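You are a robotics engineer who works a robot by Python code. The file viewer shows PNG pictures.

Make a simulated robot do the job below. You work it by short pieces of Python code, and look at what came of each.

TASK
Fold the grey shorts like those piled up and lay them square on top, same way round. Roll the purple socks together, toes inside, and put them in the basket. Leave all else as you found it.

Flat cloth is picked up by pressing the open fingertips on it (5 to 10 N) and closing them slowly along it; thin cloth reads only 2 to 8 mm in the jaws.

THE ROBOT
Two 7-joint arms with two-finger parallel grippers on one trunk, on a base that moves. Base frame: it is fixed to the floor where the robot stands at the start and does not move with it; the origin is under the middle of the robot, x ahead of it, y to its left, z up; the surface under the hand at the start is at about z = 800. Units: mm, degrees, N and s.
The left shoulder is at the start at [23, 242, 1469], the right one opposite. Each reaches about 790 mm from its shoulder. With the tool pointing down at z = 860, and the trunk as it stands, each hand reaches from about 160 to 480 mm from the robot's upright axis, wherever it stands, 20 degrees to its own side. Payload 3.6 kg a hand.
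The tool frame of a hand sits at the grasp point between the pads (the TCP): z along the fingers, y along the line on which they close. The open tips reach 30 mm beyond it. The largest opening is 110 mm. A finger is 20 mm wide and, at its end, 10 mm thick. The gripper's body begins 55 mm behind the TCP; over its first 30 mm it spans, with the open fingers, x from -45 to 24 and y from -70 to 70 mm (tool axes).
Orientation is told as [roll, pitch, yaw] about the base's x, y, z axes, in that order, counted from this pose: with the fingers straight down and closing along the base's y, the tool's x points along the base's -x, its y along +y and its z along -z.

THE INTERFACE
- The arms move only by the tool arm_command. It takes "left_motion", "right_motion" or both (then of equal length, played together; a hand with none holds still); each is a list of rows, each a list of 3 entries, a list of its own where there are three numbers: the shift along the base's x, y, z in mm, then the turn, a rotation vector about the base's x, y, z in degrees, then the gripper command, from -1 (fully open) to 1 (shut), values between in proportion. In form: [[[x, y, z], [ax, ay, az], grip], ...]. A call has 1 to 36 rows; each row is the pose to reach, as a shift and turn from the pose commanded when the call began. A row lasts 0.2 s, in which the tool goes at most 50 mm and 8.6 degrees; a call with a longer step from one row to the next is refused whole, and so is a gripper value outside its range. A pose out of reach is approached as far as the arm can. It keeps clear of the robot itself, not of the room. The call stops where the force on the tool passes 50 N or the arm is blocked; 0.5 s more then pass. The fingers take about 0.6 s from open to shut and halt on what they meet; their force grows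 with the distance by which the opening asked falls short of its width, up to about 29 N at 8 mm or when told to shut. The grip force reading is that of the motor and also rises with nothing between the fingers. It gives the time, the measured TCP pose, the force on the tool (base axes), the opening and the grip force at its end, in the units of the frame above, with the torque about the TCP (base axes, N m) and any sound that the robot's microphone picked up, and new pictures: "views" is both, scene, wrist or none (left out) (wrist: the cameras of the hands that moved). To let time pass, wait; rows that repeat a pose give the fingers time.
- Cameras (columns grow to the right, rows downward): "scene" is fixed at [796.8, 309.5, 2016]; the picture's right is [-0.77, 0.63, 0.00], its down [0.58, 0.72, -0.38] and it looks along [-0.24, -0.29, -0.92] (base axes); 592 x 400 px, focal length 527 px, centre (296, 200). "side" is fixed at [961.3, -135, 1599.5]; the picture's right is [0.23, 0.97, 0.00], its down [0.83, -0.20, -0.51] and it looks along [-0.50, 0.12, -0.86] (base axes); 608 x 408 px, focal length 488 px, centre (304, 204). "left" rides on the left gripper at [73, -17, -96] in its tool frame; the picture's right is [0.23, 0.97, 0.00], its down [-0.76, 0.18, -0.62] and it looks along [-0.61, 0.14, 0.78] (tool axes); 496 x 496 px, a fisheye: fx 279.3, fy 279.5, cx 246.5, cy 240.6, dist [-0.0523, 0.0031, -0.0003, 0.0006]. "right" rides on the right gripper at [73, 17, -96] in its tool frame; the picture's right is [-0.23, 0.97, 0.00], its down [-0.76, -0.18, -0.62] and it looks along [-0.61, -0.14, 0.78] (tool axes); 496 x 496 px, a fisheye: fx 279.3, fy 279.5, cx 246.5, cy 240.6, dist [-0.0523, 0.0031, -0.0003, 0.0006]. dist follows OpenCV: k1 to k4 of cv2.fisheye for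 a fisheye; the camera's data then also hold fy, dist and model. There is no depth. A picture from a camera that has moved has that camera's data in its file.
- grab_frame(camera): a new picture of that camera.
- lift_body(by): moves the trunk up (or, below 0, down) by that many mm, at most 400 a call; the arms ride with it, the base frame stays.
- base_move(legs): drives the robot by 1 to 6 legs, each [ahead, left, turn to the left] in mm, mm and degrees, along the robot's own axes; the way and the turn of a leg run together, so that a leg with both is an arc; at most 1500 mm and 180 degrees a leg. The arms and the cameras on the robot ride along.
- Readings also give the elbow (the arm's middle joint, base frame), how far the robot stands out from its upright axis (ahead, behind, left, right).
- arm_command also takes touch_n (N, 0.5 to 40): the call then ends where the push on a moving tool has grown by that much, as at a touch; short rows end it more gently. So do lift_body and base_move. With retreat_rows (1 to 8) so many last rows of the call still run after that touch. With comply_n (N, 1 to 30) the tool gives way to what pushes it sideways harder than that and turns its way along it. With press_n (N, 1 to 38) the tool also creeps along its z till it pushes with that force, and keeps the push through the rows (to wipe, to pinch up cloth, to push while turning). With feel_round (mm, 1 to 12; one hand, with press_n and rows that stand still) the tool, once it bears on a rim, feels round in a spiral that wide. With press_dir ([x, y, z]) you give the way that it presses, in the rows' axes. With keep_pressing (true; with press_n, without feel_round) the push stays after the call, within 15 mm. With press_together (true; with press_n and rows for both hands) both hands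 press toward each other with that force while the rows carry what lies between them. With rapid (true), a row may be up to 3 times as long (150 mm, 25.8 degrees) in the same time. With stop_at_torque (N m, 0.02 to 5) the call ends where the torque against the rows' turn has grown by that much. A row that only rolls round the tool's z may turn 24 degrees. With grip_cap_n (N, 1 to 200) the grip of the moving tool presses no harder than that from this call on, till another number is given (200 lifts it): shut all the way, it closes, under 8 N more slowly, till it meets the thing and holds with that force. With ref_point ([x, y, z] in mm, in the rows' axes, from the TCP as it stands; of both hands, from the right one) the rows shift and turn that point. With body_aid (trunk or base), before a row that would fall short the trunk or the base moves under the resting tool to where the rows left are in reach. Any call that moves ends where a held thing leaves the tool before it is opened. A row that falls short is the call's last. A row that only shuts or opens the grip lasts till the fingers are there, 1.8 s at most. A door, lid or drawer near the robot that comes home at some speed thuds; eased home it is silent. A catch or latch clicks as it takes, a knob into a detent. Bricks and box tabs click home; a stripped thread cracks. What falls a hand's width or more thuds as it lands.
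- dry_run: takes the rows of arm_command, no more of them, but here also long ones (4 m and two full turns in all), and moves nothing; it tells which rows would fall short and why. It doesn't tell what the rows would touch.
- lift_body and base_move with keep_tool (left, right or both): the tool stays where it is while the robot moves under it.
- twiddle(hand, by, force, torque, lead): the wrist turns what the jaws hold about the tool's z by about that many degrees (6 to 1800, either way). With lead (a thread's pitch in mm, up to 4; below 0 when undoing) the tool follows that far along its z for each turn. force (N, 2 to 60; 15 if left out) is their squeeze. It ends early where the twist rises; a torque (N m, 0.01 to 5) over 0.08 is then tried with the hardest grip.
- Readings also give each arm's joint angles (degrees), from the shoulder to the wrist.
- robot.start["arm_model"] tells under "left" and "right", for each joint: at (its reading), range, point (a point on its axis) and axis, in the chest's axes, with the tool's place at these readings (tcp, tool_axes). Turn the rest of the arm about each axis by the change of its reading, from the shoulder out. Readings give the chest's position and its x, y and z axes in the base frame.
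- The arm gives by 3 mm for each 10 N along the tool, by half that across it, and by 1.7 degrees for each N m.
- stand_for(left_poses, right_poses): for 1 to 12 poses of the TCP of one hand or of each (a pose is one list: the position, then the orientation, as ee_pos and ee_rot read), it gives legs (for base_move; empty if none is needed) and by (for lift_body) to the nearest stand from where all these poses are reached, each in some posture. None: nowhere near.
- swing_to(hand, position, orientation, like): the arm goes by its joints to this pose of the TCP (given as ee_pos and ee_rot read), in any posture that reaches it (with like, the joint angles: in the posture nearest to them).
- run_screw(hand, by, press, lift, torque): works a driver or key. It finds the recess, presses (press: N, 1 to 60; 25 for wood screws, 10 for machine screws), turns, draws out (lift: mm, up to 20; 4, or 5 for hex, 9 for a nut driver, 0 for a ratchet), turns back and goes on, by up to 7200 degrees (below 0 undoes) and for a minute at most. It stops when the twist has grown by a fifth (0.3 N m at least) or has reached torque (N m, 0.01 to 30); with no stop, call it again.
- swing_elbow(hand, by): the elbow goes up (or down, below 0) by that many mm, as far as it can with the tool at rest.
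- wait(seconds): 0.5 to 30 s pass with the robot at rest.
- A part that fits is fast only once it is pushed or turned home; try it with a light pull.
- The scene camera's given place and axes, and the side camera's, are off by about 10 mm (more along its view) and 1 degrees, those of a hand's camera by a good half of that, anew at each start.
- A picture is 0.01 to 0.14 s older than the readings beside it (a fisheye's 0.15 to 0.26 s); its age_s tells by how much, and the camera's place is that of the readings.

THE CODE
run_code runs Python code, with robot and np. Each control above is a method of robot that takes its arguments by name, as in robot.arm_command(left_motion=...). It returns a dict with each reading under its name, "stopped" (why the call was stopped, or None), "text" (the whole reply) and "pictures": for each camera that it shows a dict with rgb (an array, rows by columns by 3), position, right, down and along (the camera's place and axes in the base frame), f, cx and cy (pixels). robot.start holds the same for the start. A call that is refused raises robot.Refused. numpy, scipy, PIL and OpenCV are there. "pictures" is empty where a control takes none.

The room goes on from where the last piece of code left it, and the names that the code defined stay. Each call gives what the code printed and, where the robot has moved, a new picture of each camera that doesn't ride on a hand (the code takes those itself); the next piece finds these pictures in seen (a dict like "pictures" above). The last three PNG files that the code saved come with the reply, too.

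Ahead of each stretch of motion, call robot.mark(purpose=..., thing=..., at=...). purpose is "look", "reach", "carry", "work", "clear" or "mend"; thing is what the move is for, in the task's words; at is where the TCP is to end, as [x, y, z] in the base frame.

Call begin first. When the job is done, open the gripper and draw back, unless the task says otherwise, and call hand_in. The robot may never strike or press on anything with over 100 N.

Request:
begin()

```text
The code runs in /workdir/runs/start0.
t: 0.0
left_ee_pos: [379.8, 159.9, 974.0]
left_ee_rot: [-0.2, -0.3, 0.0]
left_contact_force: [0.0, 0.0, 0.0]
left_wrist_torque: [0.0, 0.0, 0.0]
left_grip_width: 110.1
left_grasp_force: 0.1
left_joint angles: [8.1, -5.5, -8.7, 87.4, 35.2, -117.2, 48.2]
left_elbow: [93.0, 208.2, 1164.9]
right_ee_pos: [392.1, -134.7, 1003.3]
right_ee_rot: [0.4, 0.1, -0.1]
right_contact_force: [0.0, 0.0, 0.0]
right_wrist_torque: [0.0, 0.0, 0.0]
right_grip_width: 110.1
right_grasp_force: 0.0
right_joint angles: [67.9, 26.8, -110.7, 88.2, -131.4, 70.1, -128.1]
right_elbow: [288.1, -358.1, 1347.0]
trunk travel left (down, up): [-582.0, 181.0]
robot x, y, heading: [-0.4, 0.9, -0.1]
stands out: [450.0, 270.0, 300.0, 430.0]
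chest position: [4.0, -0.1, 1468.7]
chest axes: [[1.0, 0.0, -0.0097], [0.0, 1.0, 0.0], [0.0097, 0.0, 1.0]]
at 0 s; pictures: scene, side
```

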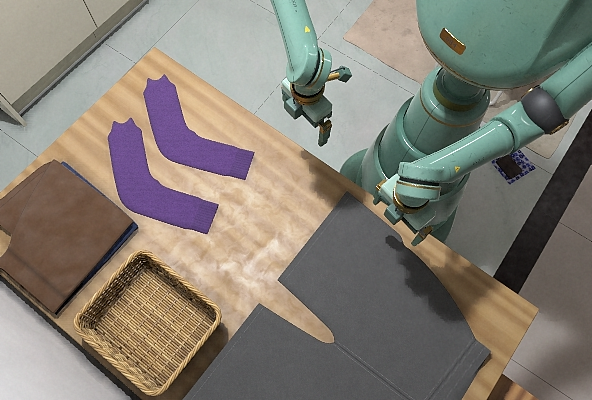

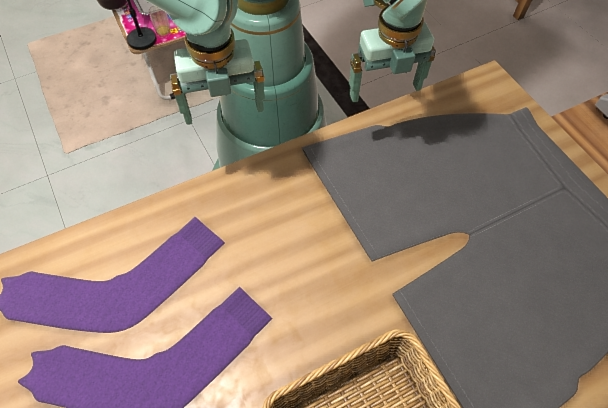

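```python
import numpy as np, cv2
from PIL import Image
print(robot.start.keys())
print(robot.start['arm_model'])
fr={}
for c in ['scene','side','left','right']:
    r=robot.grab_frame(camera=c)
    p=r['pictures'][c]
    fr[c]=p
    print(c,{k:v for k,v in p.items() if k!='rgb'})
def save(p,name,s=2,box=None):
    a=p['rgb'] if isinstance(p,dict) else p
    a=np.asarray(a).astype(np.uint8)
    if box: a=a[box[1]:box[3],box[0]:box[2]]
    Image.fromarray(cv2.resize(a,None,fx=s,fy=s,interpolation=cv2.INTER_CUBIC)).save(name)
save(fr['scene'],'scene.png',2.5)
save(fr['left'],'left.png',2)
save(fr['right'],'right.png',2)
```

```text
dict_keys(['stopped', 'text', 't', 'left_ee_pos', 'left_ee_rot', 'left_contact_force', 'left_wrist_torque', 'left_grip_width', 'left_grasp_force', 'left_joint angles', 'left_elbow', 'right_ee_pos', 'right_ee_rot', 'right_contact_force', 'right_wrist_torque', 'right_grip_width', 'right_grasp_force', 'right_joint angles', 'right_elbow', 'trunk travel left (down, up)', 'robot x, y, heading', 'stands out', 'chest position', 'chest axes', 'pictures', 'arm_model'])
{'left': {'at': [8.07, -5.48, -8.67, 87.36, 35.24, -117.19, 48.23], 'range': [[-66.0, 170.0], [-23.0, 147.0], [-147.0, 147.0], [2.0, 144.0], [-164.0, 164.0], [-164.0, 164.0], [-172.0, 172.0]], 'point': [[19.5, 173.7, 0.2], [19.5, 241.8, 0.2], [32.6, 232.8, -92.0], [91.7, 207.6, -302.8], [184.9, 190.8, -321.7], [377.3, 160.6, -300.6], [378.1, 160.3, -355.6]], 'axis': [[0.0, -1.0, 0.0], [0.99, 0.0, 0.1407], [-0.1401, 0.0956, 0.9855], [-0.1625, -0.9841, 0.0724], [-0.9821, 0.1543, -0.1077], [-0.6536, -0.5746, 0.4927], [-0.015, 0.0039, 0.9999]], 'slides': [False, False, False, False, False, False, False], 'tcp': [380.1, 159.8, -490.6], 'tool_axes': [[-0.9999, 0.0005, -0.015], [0.0006, 1.0, -0.0039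], [0.015, -0.0039, -0.9999]]}, 'right': {'at': [67.88, 26.84, -110.73, 88.2, -131.4, 70.08, -128.12], 'range': [[-66.0, 170.0], [-23.0, 147.0], [-147.0, 147.0], [2.0, 144.0], [-164.0, 164.0], [-164.0, 164.0], [-172.0, 172.0]], 'point': [[19.5, -173.6, 0.3], [19.5, -241.7, 0.3], [96.9, -283.9, -31.2], [285.0, -358.2, -118.6], [335.0, -296.5, -173.8], [390.6, -135.9, -271.2], [391.1, -135.6, -326.2]], 'axis': [[0.0, -1.0, 0.0], [-0.3762, 0.0, -0.9266], [0.8268, -0.4514, -0.3356], [0.4999, 0.3159, 0.8064], [0.2839, 0.8199, -0.4971], [-0.6758, 0.5393, -0.5024], [0.0091, 0.0072, -0.9999]], 'slides': [False, False, False, False, False, False, False], 'tcp': [392.3, -134.6, -461.1], 'tool_axes': [[-1.0, 0.0017, -0.009], [0.0016, 1.0, 0.0072], [0.0091, 0.0072, -0.9999]]}}
scene {'position': array([ 796.8,  309.5, 2016. ]), 'right': array([-0.7748,  0.6321,  0.    ]), 'down': array([ 0.5847,  0.7167, -0.3801]), 'along': array([-0.2403, -0.2946, -0.9249]), 'f': 527.1, 'cx': 296.0, 'cy': 200.0, 'age_s': 0.098}
side {'position': array([ 961.3, -135. , 1599.5]), 'right': array([0.2349, 0.972 , 0.    ]), 'down': array([ 0.8345, -0.2016, -0.5128]), 'along': array([-0.4984,  0.1204, -0.8585]), 'f': 487.7, 'cx': 304.0, 'cy': 204.0, 'age_s': 0.108}
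left {'position': array([ 306.3,  144.2, 1069.7]), 'right': array([-0.2248,  0.9744, -0.0054]), 'down': array([0.759 , 0.1786, 0.6261]), 'along': array([ 0.611 ,  0.1367, -0.7797]), 'f': 279.3, 'cx': 246.5, 'cy': 240.6, 'fy': 279.5, 'dist': array([-0.0523,  0.0031, -0.0003,  0.0006]), 'model': 'fisheye', 'age_s': 0.162}
right {'position': array([ 319.1, -118.2, 1098.8]), 'right': array([0.2305, 0.973 , 0.0063]), 'down': array([ 0.7617, -0.1845,  0.6211]), 'along': array([ 0.6055, -0.1384, -0.7837]), 'f': 279.3, 'cx': 246.5, 'cy': 240.6, 'fy': 279.5, 'dist': array([-0.0523,  0.0031, -0.0003,  0.0006]), 'model': 'fisheye', 'age_s': 0.208}
at 0 s; pictures: scene.png, left.png, right.png
```

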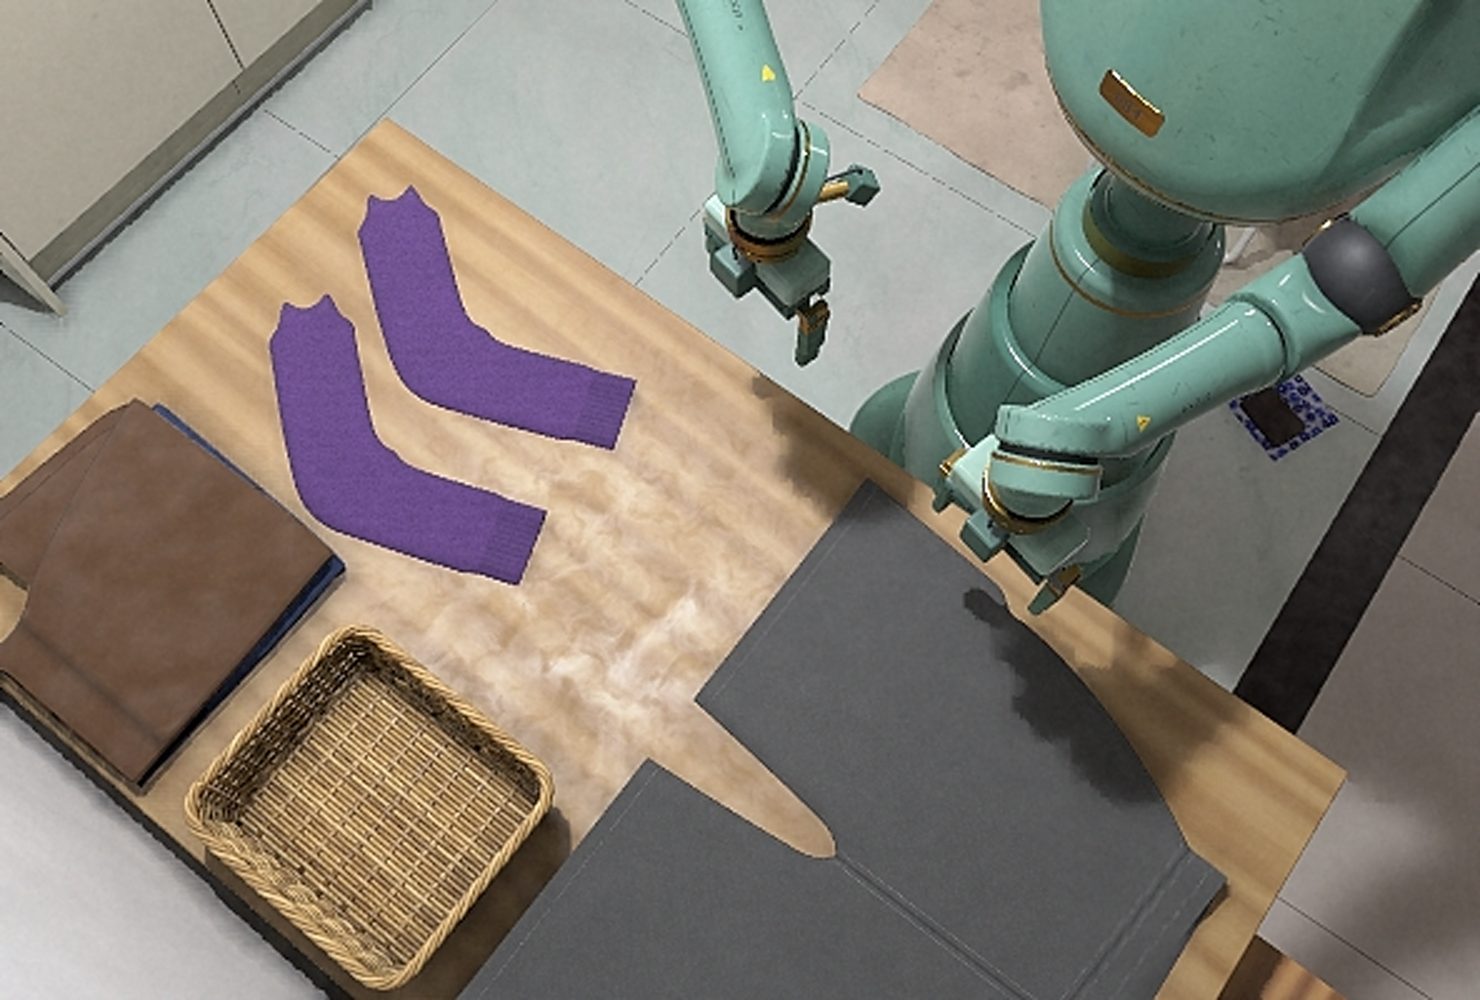

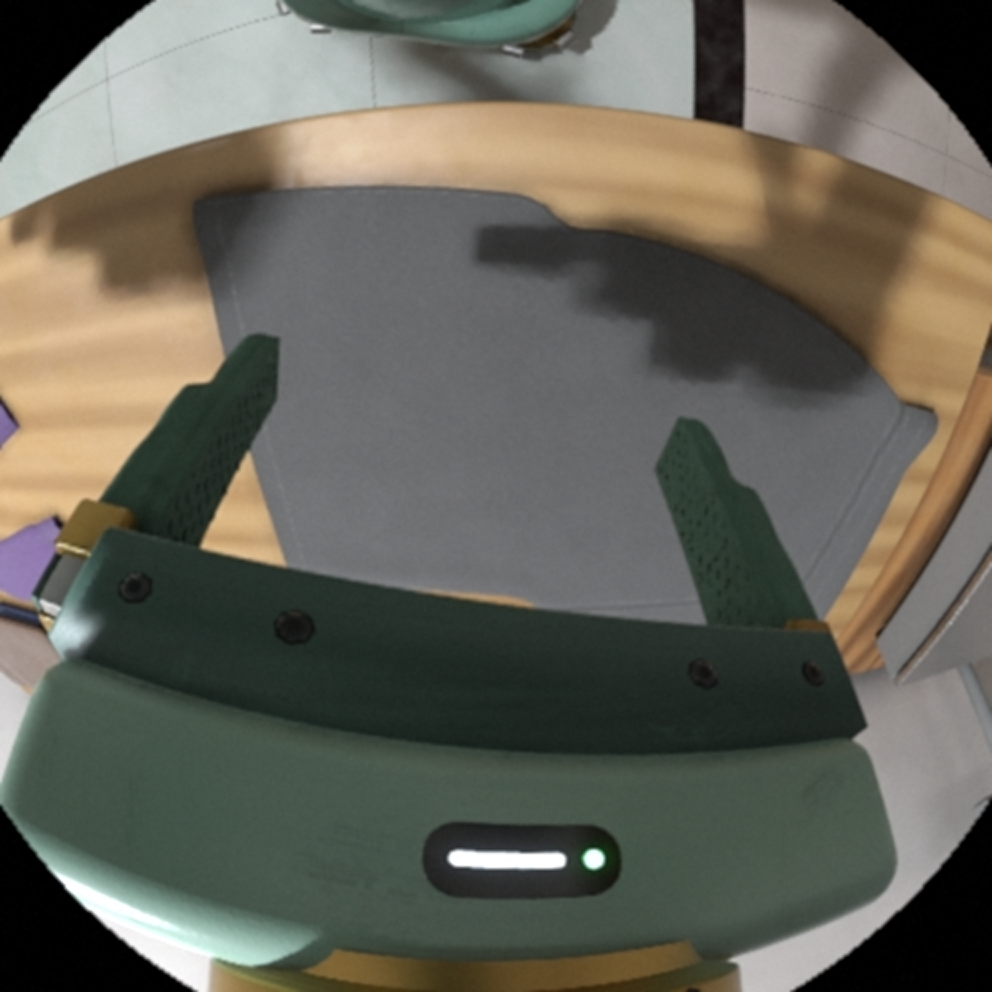

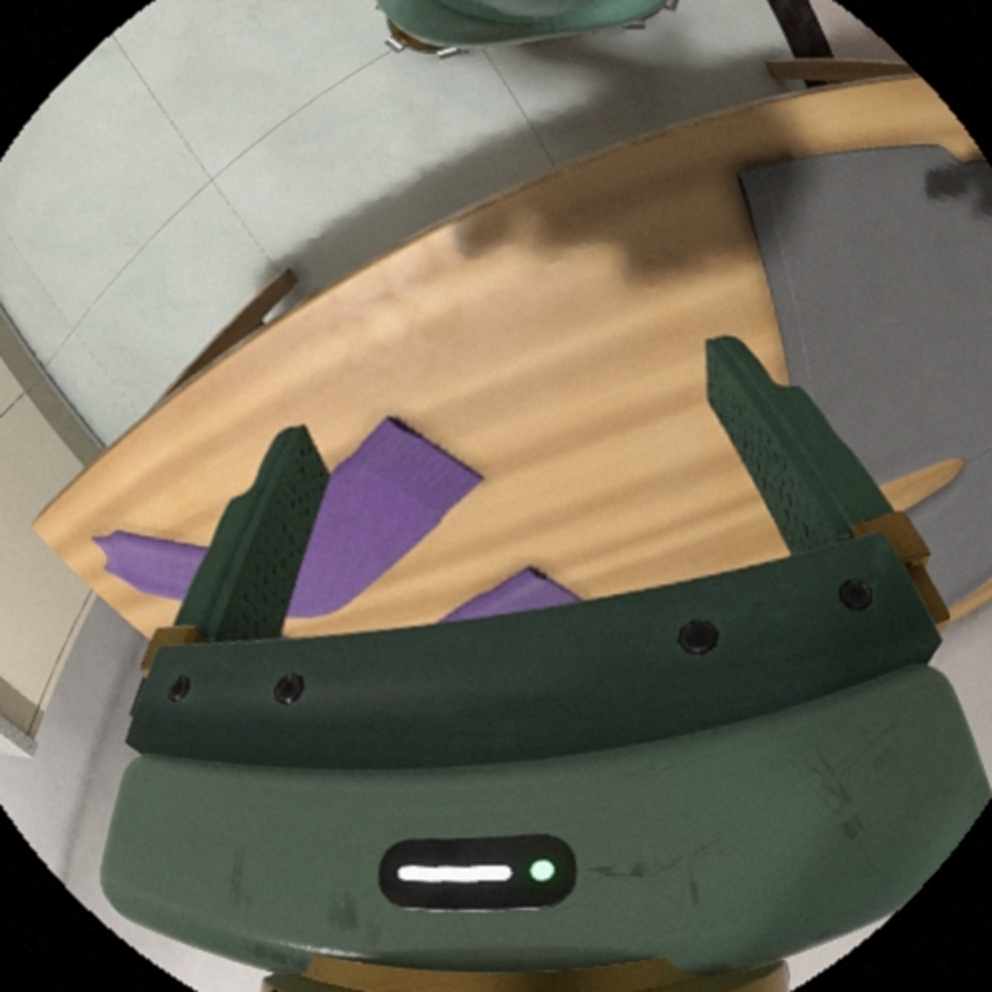

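```python
def proj(p,P):
    P=np.asarray(P,float)
    d=P-p['position']
    x=d@p['right'];y=d@p['down'];z=d@p['along']
    if p.get('model')=='fisheye':
        r=np.hypot(x,y);th=np.arctan2(r,z);k=p['dist']
        td=th*(1+k[0]*th**2+k[1]*th**4+k[2]*th**6+k[3]*th**8)
        s=td/np.maximum(r,1e-9)
        return np.stack([p['cx']+p['f']*x*s,p['cy']+p['fy']*y*s],-1)
    return np.stack([p['cx']+p['f']*x/z,p['cy']+p['f']*y/z],-1)
def ray(p,u,v):
    if p.get('model')=='fisheye':
        a=(u-p['cx'])/p['f'];b=(v-p['cy'])/p['fy'];td=np.hypot(a,b);th=td;k=p['dist']
        for i in range(20):
            th=td/(1+k[0]*th**2+k[1]*th**4+k[2]*th**6+k[3]*th**8)
        s=np.sin(th)/max(td,1e-9)
        d=a*s*p['right']+b*s*p['down']+np.cos(th)*p['along']
    else:
        d=(u-p['cx'])/p['f']*p['right']+(v-p['cy'])/p['f']*p['down']+p['along']
    return d/np.linalg.norm(d)
def hit(p,u,v,z=800):
    d=ray(p,u,v);t=(z-p['position'][2])/d[2]
    return p['position']+t*d
def tri(ps):
    A=np.zeros((3,3));b=np.zeros(3)
    for p,u,v in ps:
        d=ray(p,u,v);M=np.eye(3)-np.outer(d,d);A+=M;b+=M@p['position']
    X=np.linalg.solve(A,b)
    return X,[np.linalg.norm(np.cross(X-p['position'],ray(p,u,v))) for p,u,v in ps]
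def ortho(p,name=None,z=800,xr=(150,1050),yr=(-800,650),s=1.0,grid=100,pts=None):
    # image: up = +x, left = +y
    xs=np.arange(xr[1],xr[0],-1/s);ys=np.arange(yr[1],yr[0],-1/s)
    X,Y=np.meshgrid(xs,ys,indexing='ij')
    uv=proj(p,np.stack([X,Y,np.full_like(X,z)],-1)).astype(np.float32)
    im=cv2.remap(np.asarray(p['rgb']).astype(np.uint8),uv[...,0],uv[...,1],cv2.INTER_CUBIC)
    im=np.ascontiguousarray(im)
    if grid:
        ov=im.copy()
        for x in range(int(np.ceil(xr[0]/grid))*grid,int(xr[1]),grid):
            r=int((xr[1]-x)*s);cv2.line(ov,(0,r),(im.shape[1],r),(0,255,255),1);cv2.putText(im,str(x),(2,r-2),0,0.45,(255,255,0),1);cv2.putText(ov,str(x),(2,r-2),0,0.45,(255,255,0),1)
        for y in range(int(np.ceil(yr[0]/grid))*grid,int(yr[1]),grid):
            c=int((yr[1]-y)*s);cv2.line(ov,(c,0),(c,im.shape[0]),(0,255,255),1);cv2.putText(im,str(y),(c+2,12),0,0.45,(255,255,0),1);cv2.putText(ov,str(y),(c+2,12),0,0.45,(255,255,0),1)
        im=cv2.addWeighted(im,0.7,ov,0.3,0)
    if pts is not None:
        for q in pts:
            cv2.circle(im,(int((yr[1]-q[1])*s),int((xr[1]-q[0])*s)),3,(255,0,0),-1)
    if name: Image.fromarray(im).save(name)
    return im
ortho(fr['scene'],'o1.png');ortho(fr['side'],'o2.png')
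save(fr['scene'],'pile.png',6,(0,140,170,340))
```

```text
at 0 s; pictures: o1.png, o2.png, pile.png
```

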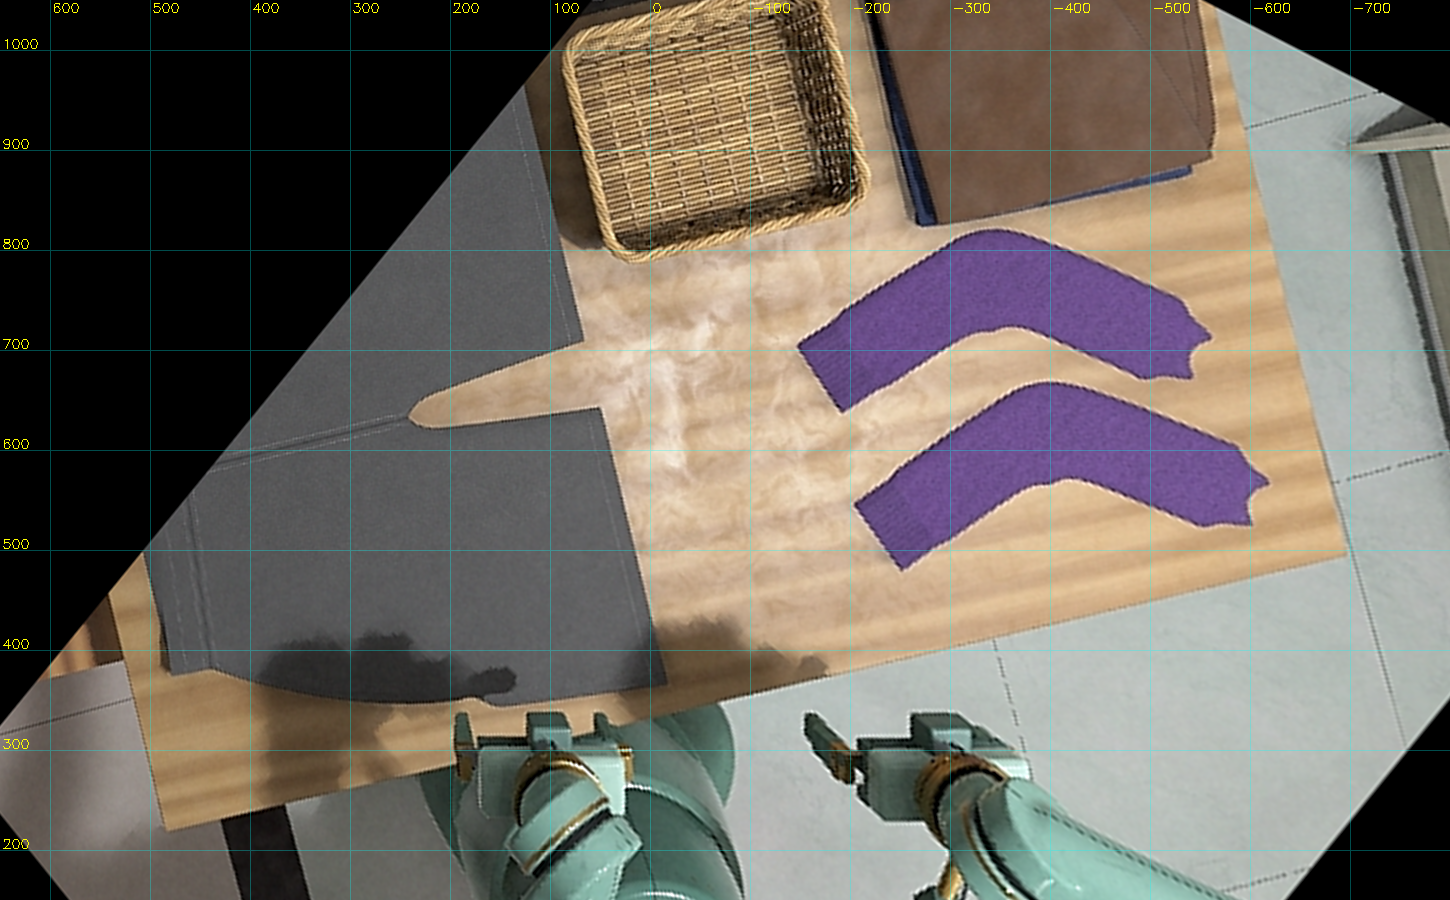

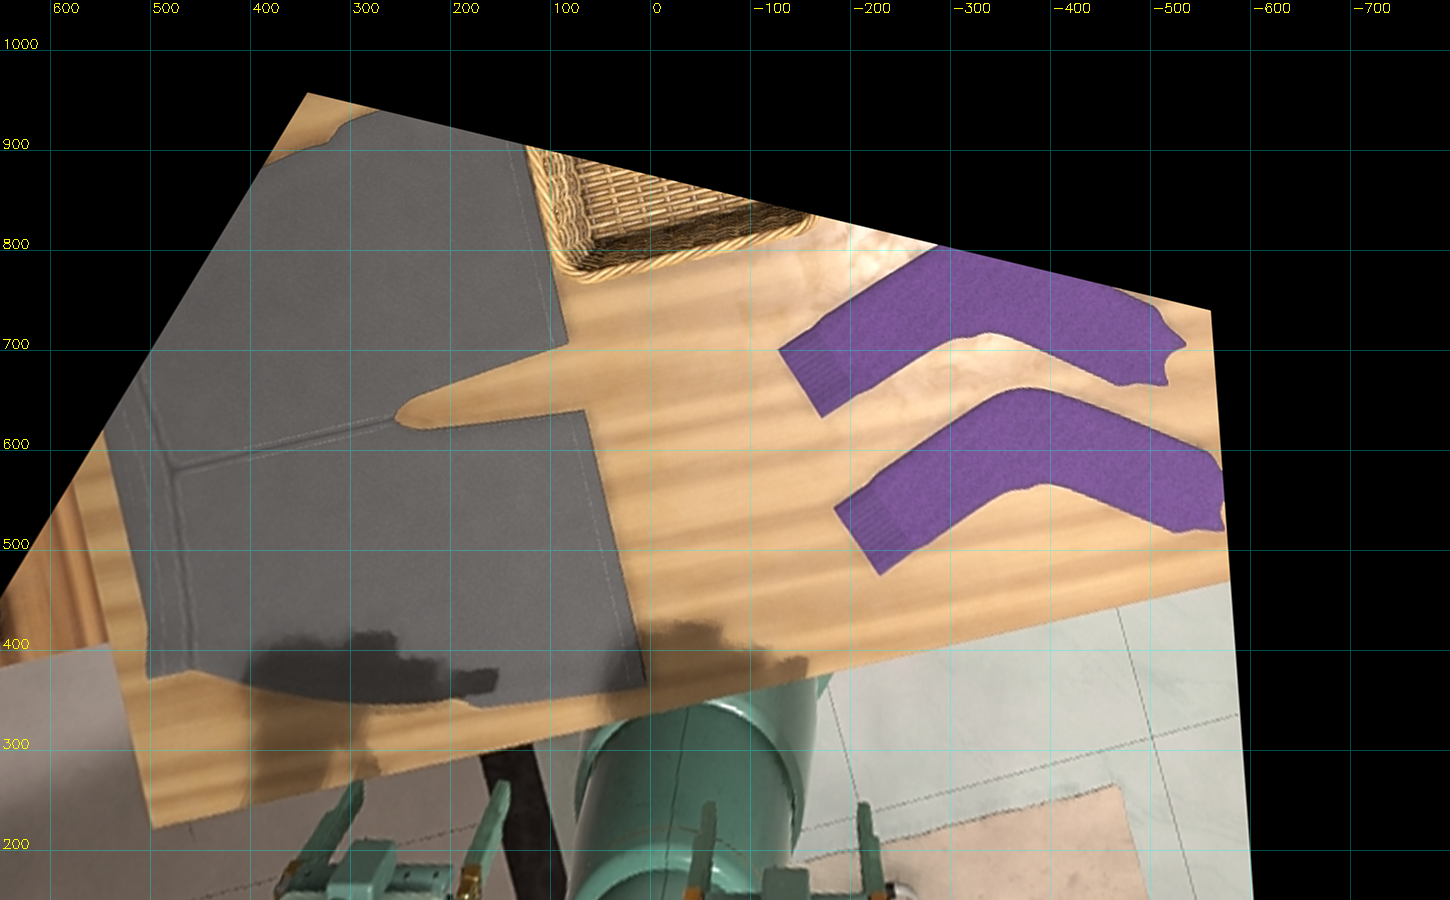

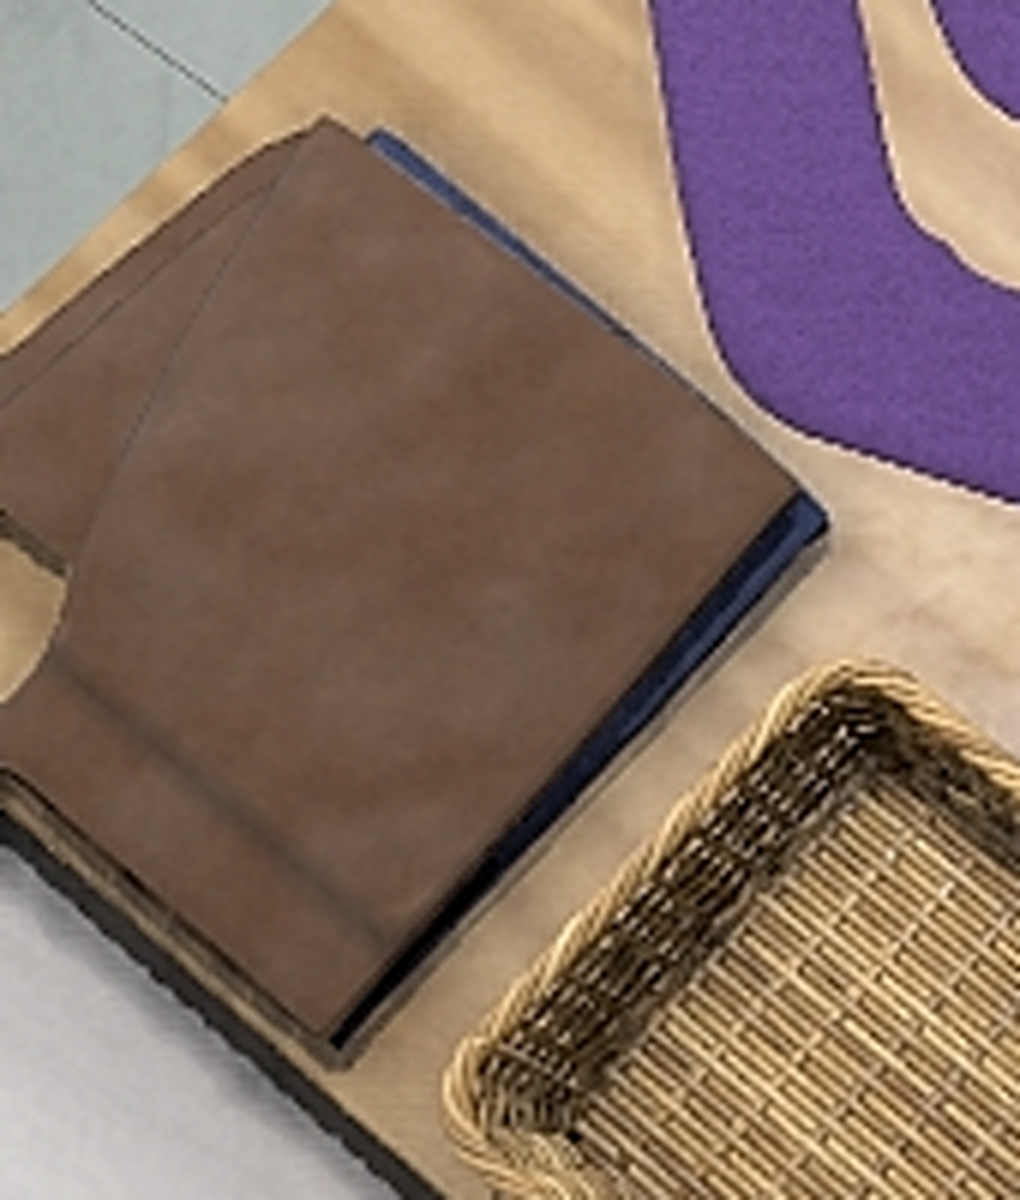

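```python
def avg(c,n=8):
    L=[robot.grab_frame(camera=c)['pictures'][c] for i in range(n)]
    p=dict(L[-1]);p['rgb']=np.mean([np.asarray(q['rgb'],float) for q in L],0)
    return p
S0=avg('scene',12);D0=avg('side',12);L0=avg('left',6);R0=avg('right',6)
for nm,a,b in [('tablecorner',(1347/2.5,773/2.5),(495,60))]:
    print(hit(S0,*a),hit(D0,*b),tri([(S0,*a),(D0,*b)]))
a=S0['rgb'].copy()
a=np.clip((a-30)*1.8,0,255)
im=ortho(dict(S0,rgb=a),'o1.png',z=820,xr=(750,1250),yr=(-700,-150),s=2.2)
save(np.clip((S0['rgb']-30)*1.9,0,255),'pile.png',8,(0,150,100,320))
ortho(L0,'o3.png')
```

```text
[220.00676163 485.23549819 800.        ] [223.18120071 498.85885565 800.        ] (array([231.61309852, 485.5803231 , 814.80590497]), [np.float64(4.953398191237913), np.float64(4.953398191237953)])
at 0 s; pictures: o1.png, pile.png, o3.png
```

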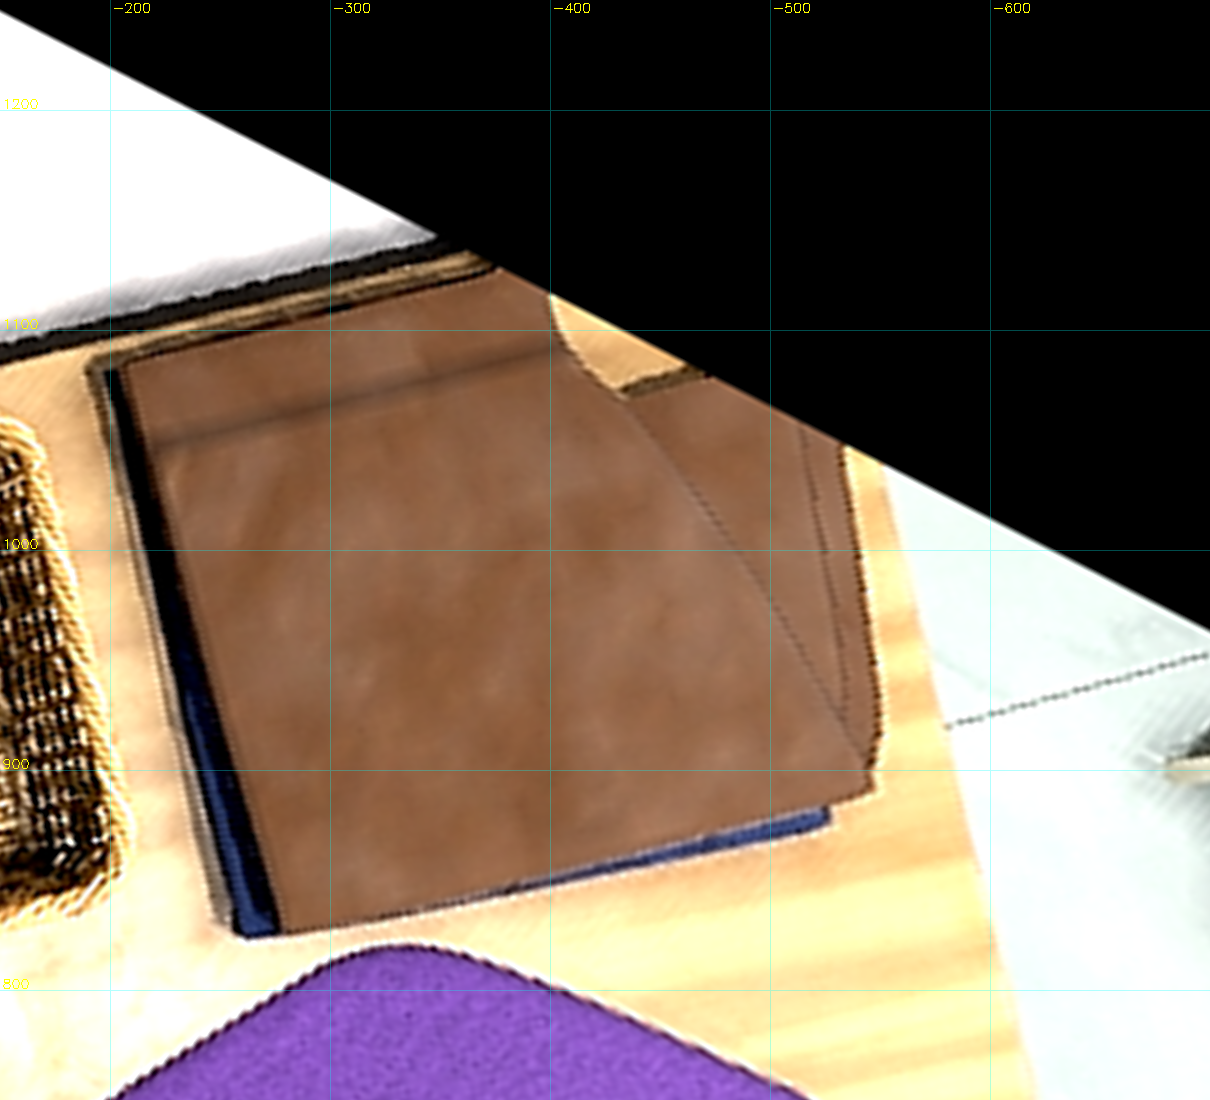

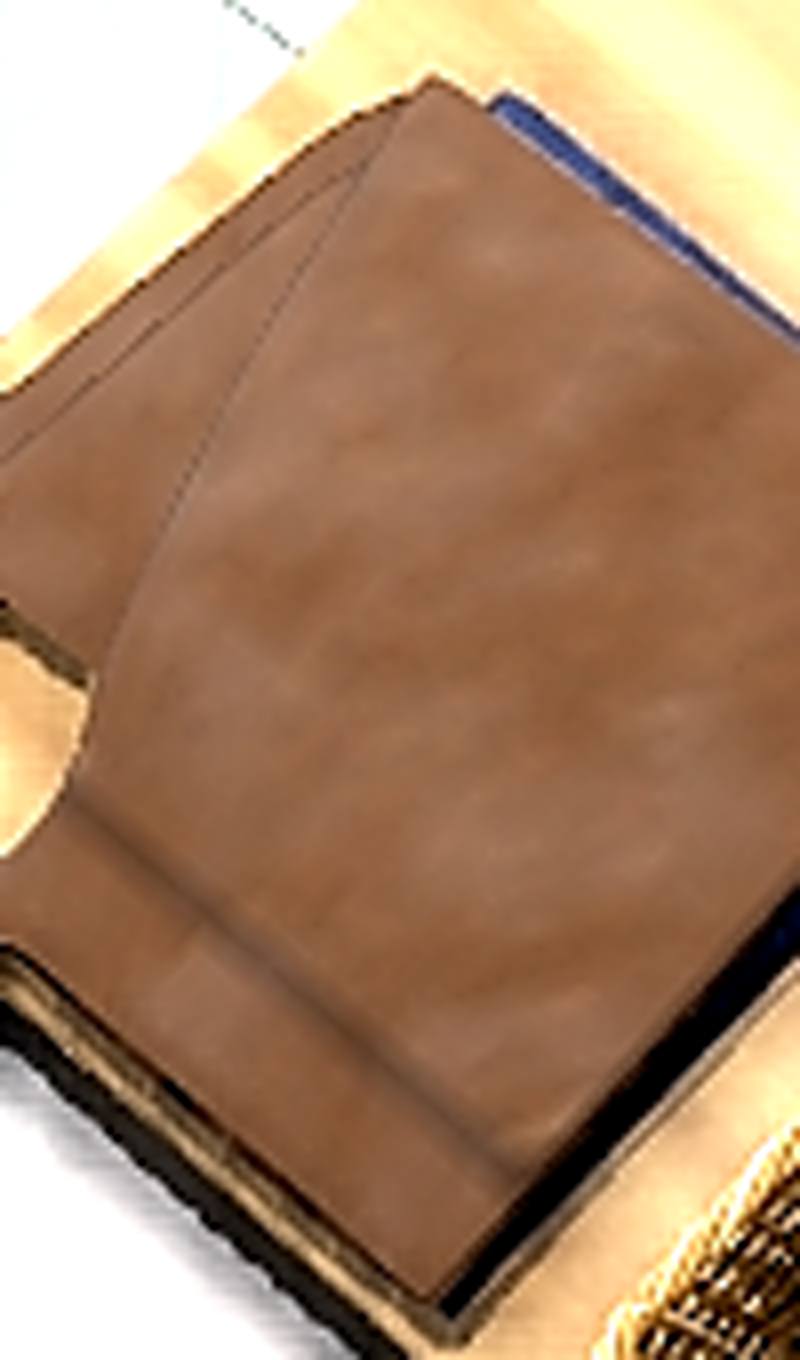

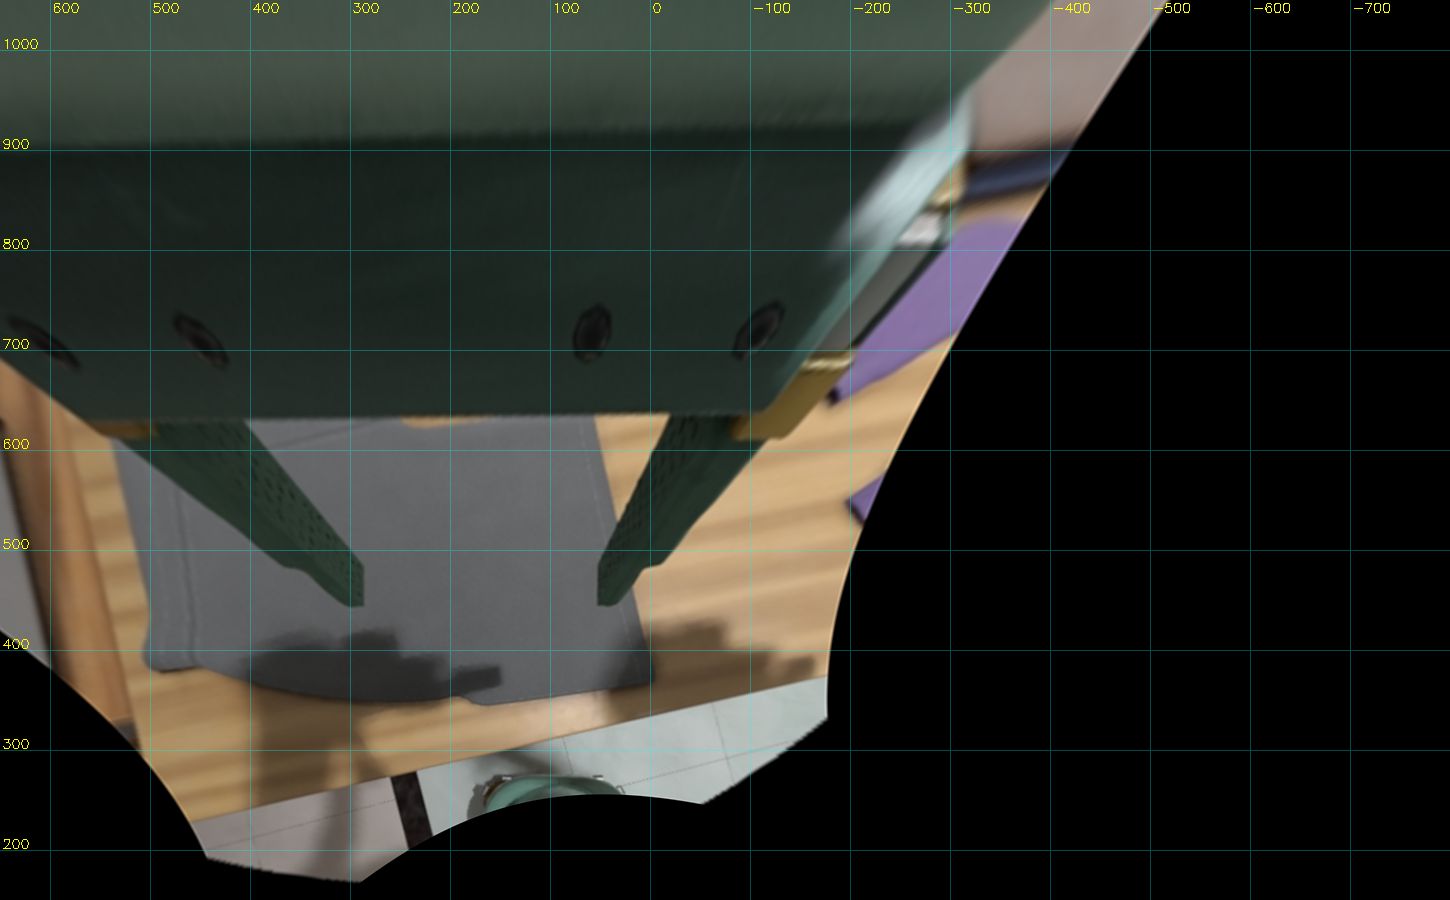

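```python
ortho(R0,'o1.png',xr=(150,750),yr=(-750,350),s=1.3)
save(D0,'side.png',2.5)
th=np.radians(13.1);U=np.array([np.cos(th),np.sin(th),0]);V=np.array([-np.sin(th),np.cos(th),0]);Z=np.array([0,0,1.])
def T(u,v,z): return u*U+v*V+z*Z
def toT(P): P=np.asarray(P,float);return np.array([P@U,P@V,P[2]])
for pitch in [0,-20,-35]:
    r=robot.stand_for(left_poses=[list(T(850,385,830))+[0,pitch,13.1],list(T(495,385,840))+[0,pitch,13.1]],right_poses=[list(T(970,-60,830))+[0,pitch,13.1],list(T(375,-60,840))+[0,pitch,13.1]])
    print(pitch,r['text'])
```

```text
0 legs: None
by: None
-20 legs: None
by: None
-35 legs: None
by: None
at 0 s; pictures: scene, side, o1.png, side.png
```

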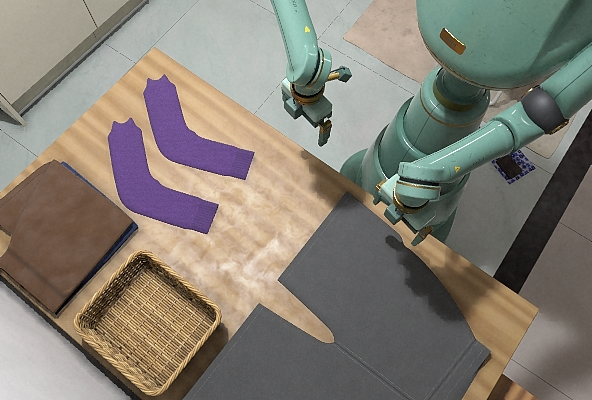

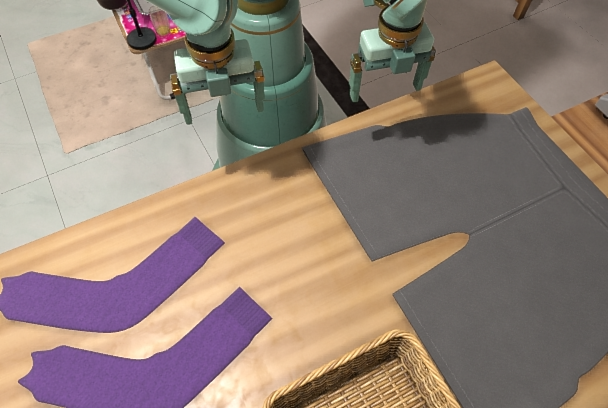

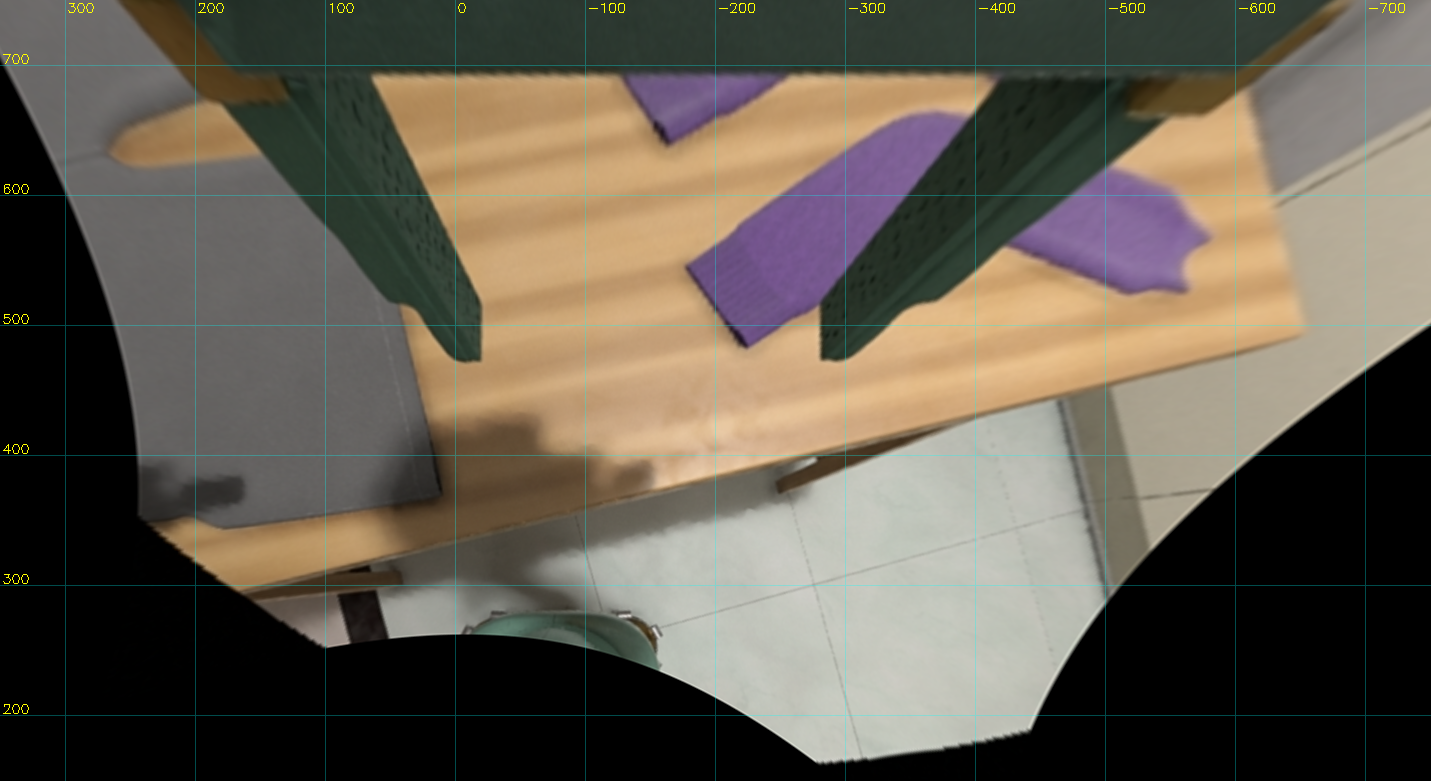

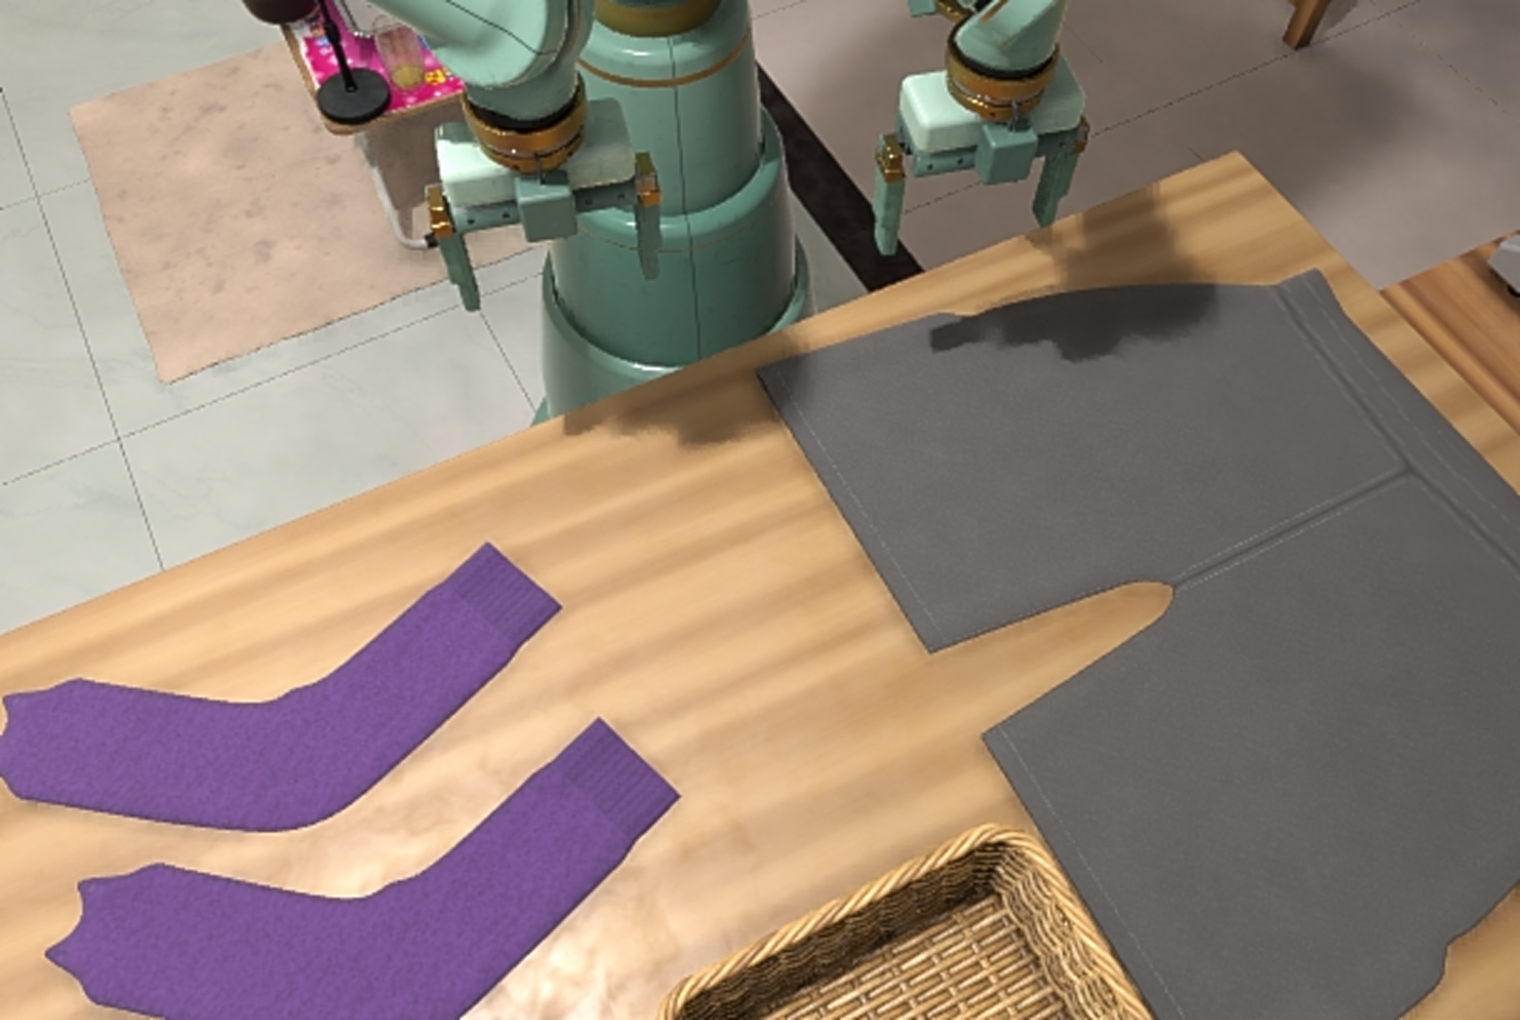

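```python
from scipy.spatial.transform import Rotation as Rot
from scipy.optimize import least_squares
AM=robot.start['arm_model']
R_REF=np.array([[-1,0,0],[0,1,0],[0,0,-1.]]).T
def rpy2R(rpy): return Rot.from_euler('xyz',rpy,degrees=True).as_matrix()@R_REF
def R2rpy(R): return Rot.from_matrix(R@R_REF.T).as_euler('xyz',degrees=True)
def fk(h,q,allp=False):
    m=AM[h];R=np.eye(3);t=np.zeros(3);pts=[]
    for i in range(7):
        a=np.array(m['axis'][i]);a/=np.linalg.norm(a);p=np.array(m['point'][i])
        pts.append(R@p+t)
        Ri=Rot.from_rotvec(a*np.radians(q[i]-m['at'][i])).as_matrix()
        t=R@(p-Ri@p)+t;R=R@Ri
    P=R@np.array(m['tcp'])+t;Rt=R@np.array(m['tool_axes']).T
    return (P,Rt,pts) if allp else (P,Rt)
for h in ['left','right']:
    P,R,pts=fk(h,AM[h]['at'],True);print(np.round(pts),P)
for u in [600,700,800,900,970]:
  for pitch in [0,-25]:
    r=robot.stand_for(right_poses=[list(T(u,-60,830))+[0,pitch,13.1]])
    print(u,pitch,r['text'].replace('\n',' '))
for pitch in [0,-20,-35]:
    r=robot.stand_for(left_poses=[list(T(850,385,830))+[0,pitch,13.1]],right_poses=[list(T(970,-60,830))+[0,pitch,13.1]])
    print(pitch,r['text'].replace('\n',' '))
r=robot.dry_run(right_motion=[[[300,0,-170],[0,0,0],-1]]);print(r['text'])
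# base front edge and column
for nm,p,uv in [('L',L0,(230,23)),('R',R0,(255,21))]:
    print(nm,[np.round(hit(p,*uv,z)) for z in (0,100,200,300)])
print('legs',hit(R0,775/2,70/2,0),hit(R0,290/2,275/2,0),toT(hit(R0,775/2,70/2,0)),toT(hit(R0,290/2,275/2,0)))
```

```text
[[  20.  174.    0.]
 [  20.  242.    0.]
 [  33.  233.  -92.]
 [  92.  208. -303.]
 [ 185.  191. -322.]
 [ 377.  161. -301.]
 [ 378.  160. -356.]] [ 380.1  159.8 -490.6]
[[  20. -174.    0.]
 [  20. -242.    0.]
 [  97. -284.  -31.]
 [ 285. -358. -119.]
 [ 335. -296. -174.]
 [ 391. -136. -271.]
 [ 391. -136. -326.]] [ 392.3 -134.6 -461.1]
600 0 legs: [[75.0, 75.0, 0.0]] by: -400.0
600 -25 legs: [] by: -500.0
700 0 legs: [[150.0, 150.0, 0.0], [0.0, 0.0, 15.0]] by: -300.0
700 -25 legs: [[150.0, 150.0, 0.0]] by: -300.0
800 0 legs: [[225.0, 75.0, 0.0], [0.0, 0.0, 30.0]] by: -300.0
800 -25 legs: [[225.0, 75.0, 0.0], [0.0, 0.0, 15.0]] by: -300.0
900 0 legs: [[225.0, 0.0, 0.0], [0.0, 0.0, 60.0]] by: -300.0
900 -25 legs: [[225.0, 75.0, 0.0], [0.0, 0.0, 30.0]] by: -300.0
970 0 legs: [[225.0, 0.0, 0.0], [0.0, 0.0, 90.0]] by: -300.0
970 -25 legs: [[225.0, 0.0, 0.0], [0.0, 0.0, 60.0]] by: -300.0
0 legs: None by: None
-20 legs: None by: None
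-35 legs: [[225.0, 150.0, 0.0], [0.0, 0.0, 15.0]] by: -300.0
right hand would fall short: row 1 (row 1: joint 7 at its end (1 is at the shoulder); short by 211.0 mm and 0.0 degrees; the last pose is in reach with the trunk moved by -500.0 mm; with body_aid the robot looks for a place from which the rows are in reach)
L [array([185.,  50.,   0.]), array([197.,  59., 100.]), array([208.,  67., 200.]), array([219.,  76., 300.])]
R [array([174., -45.,   0.]), array([187., -51., 100.]), array([201., -58., 200.]), array([214., -65., 300.])]
legs [270.60922412 486.43013374   0.        ] [ 526.96825501 -600.84275484    0.        ] [373.8169066  412.43732558   0.        ] [ 377.07261995 -704.6444473     0.        ]
at 0 s; pictures: scene, side
```

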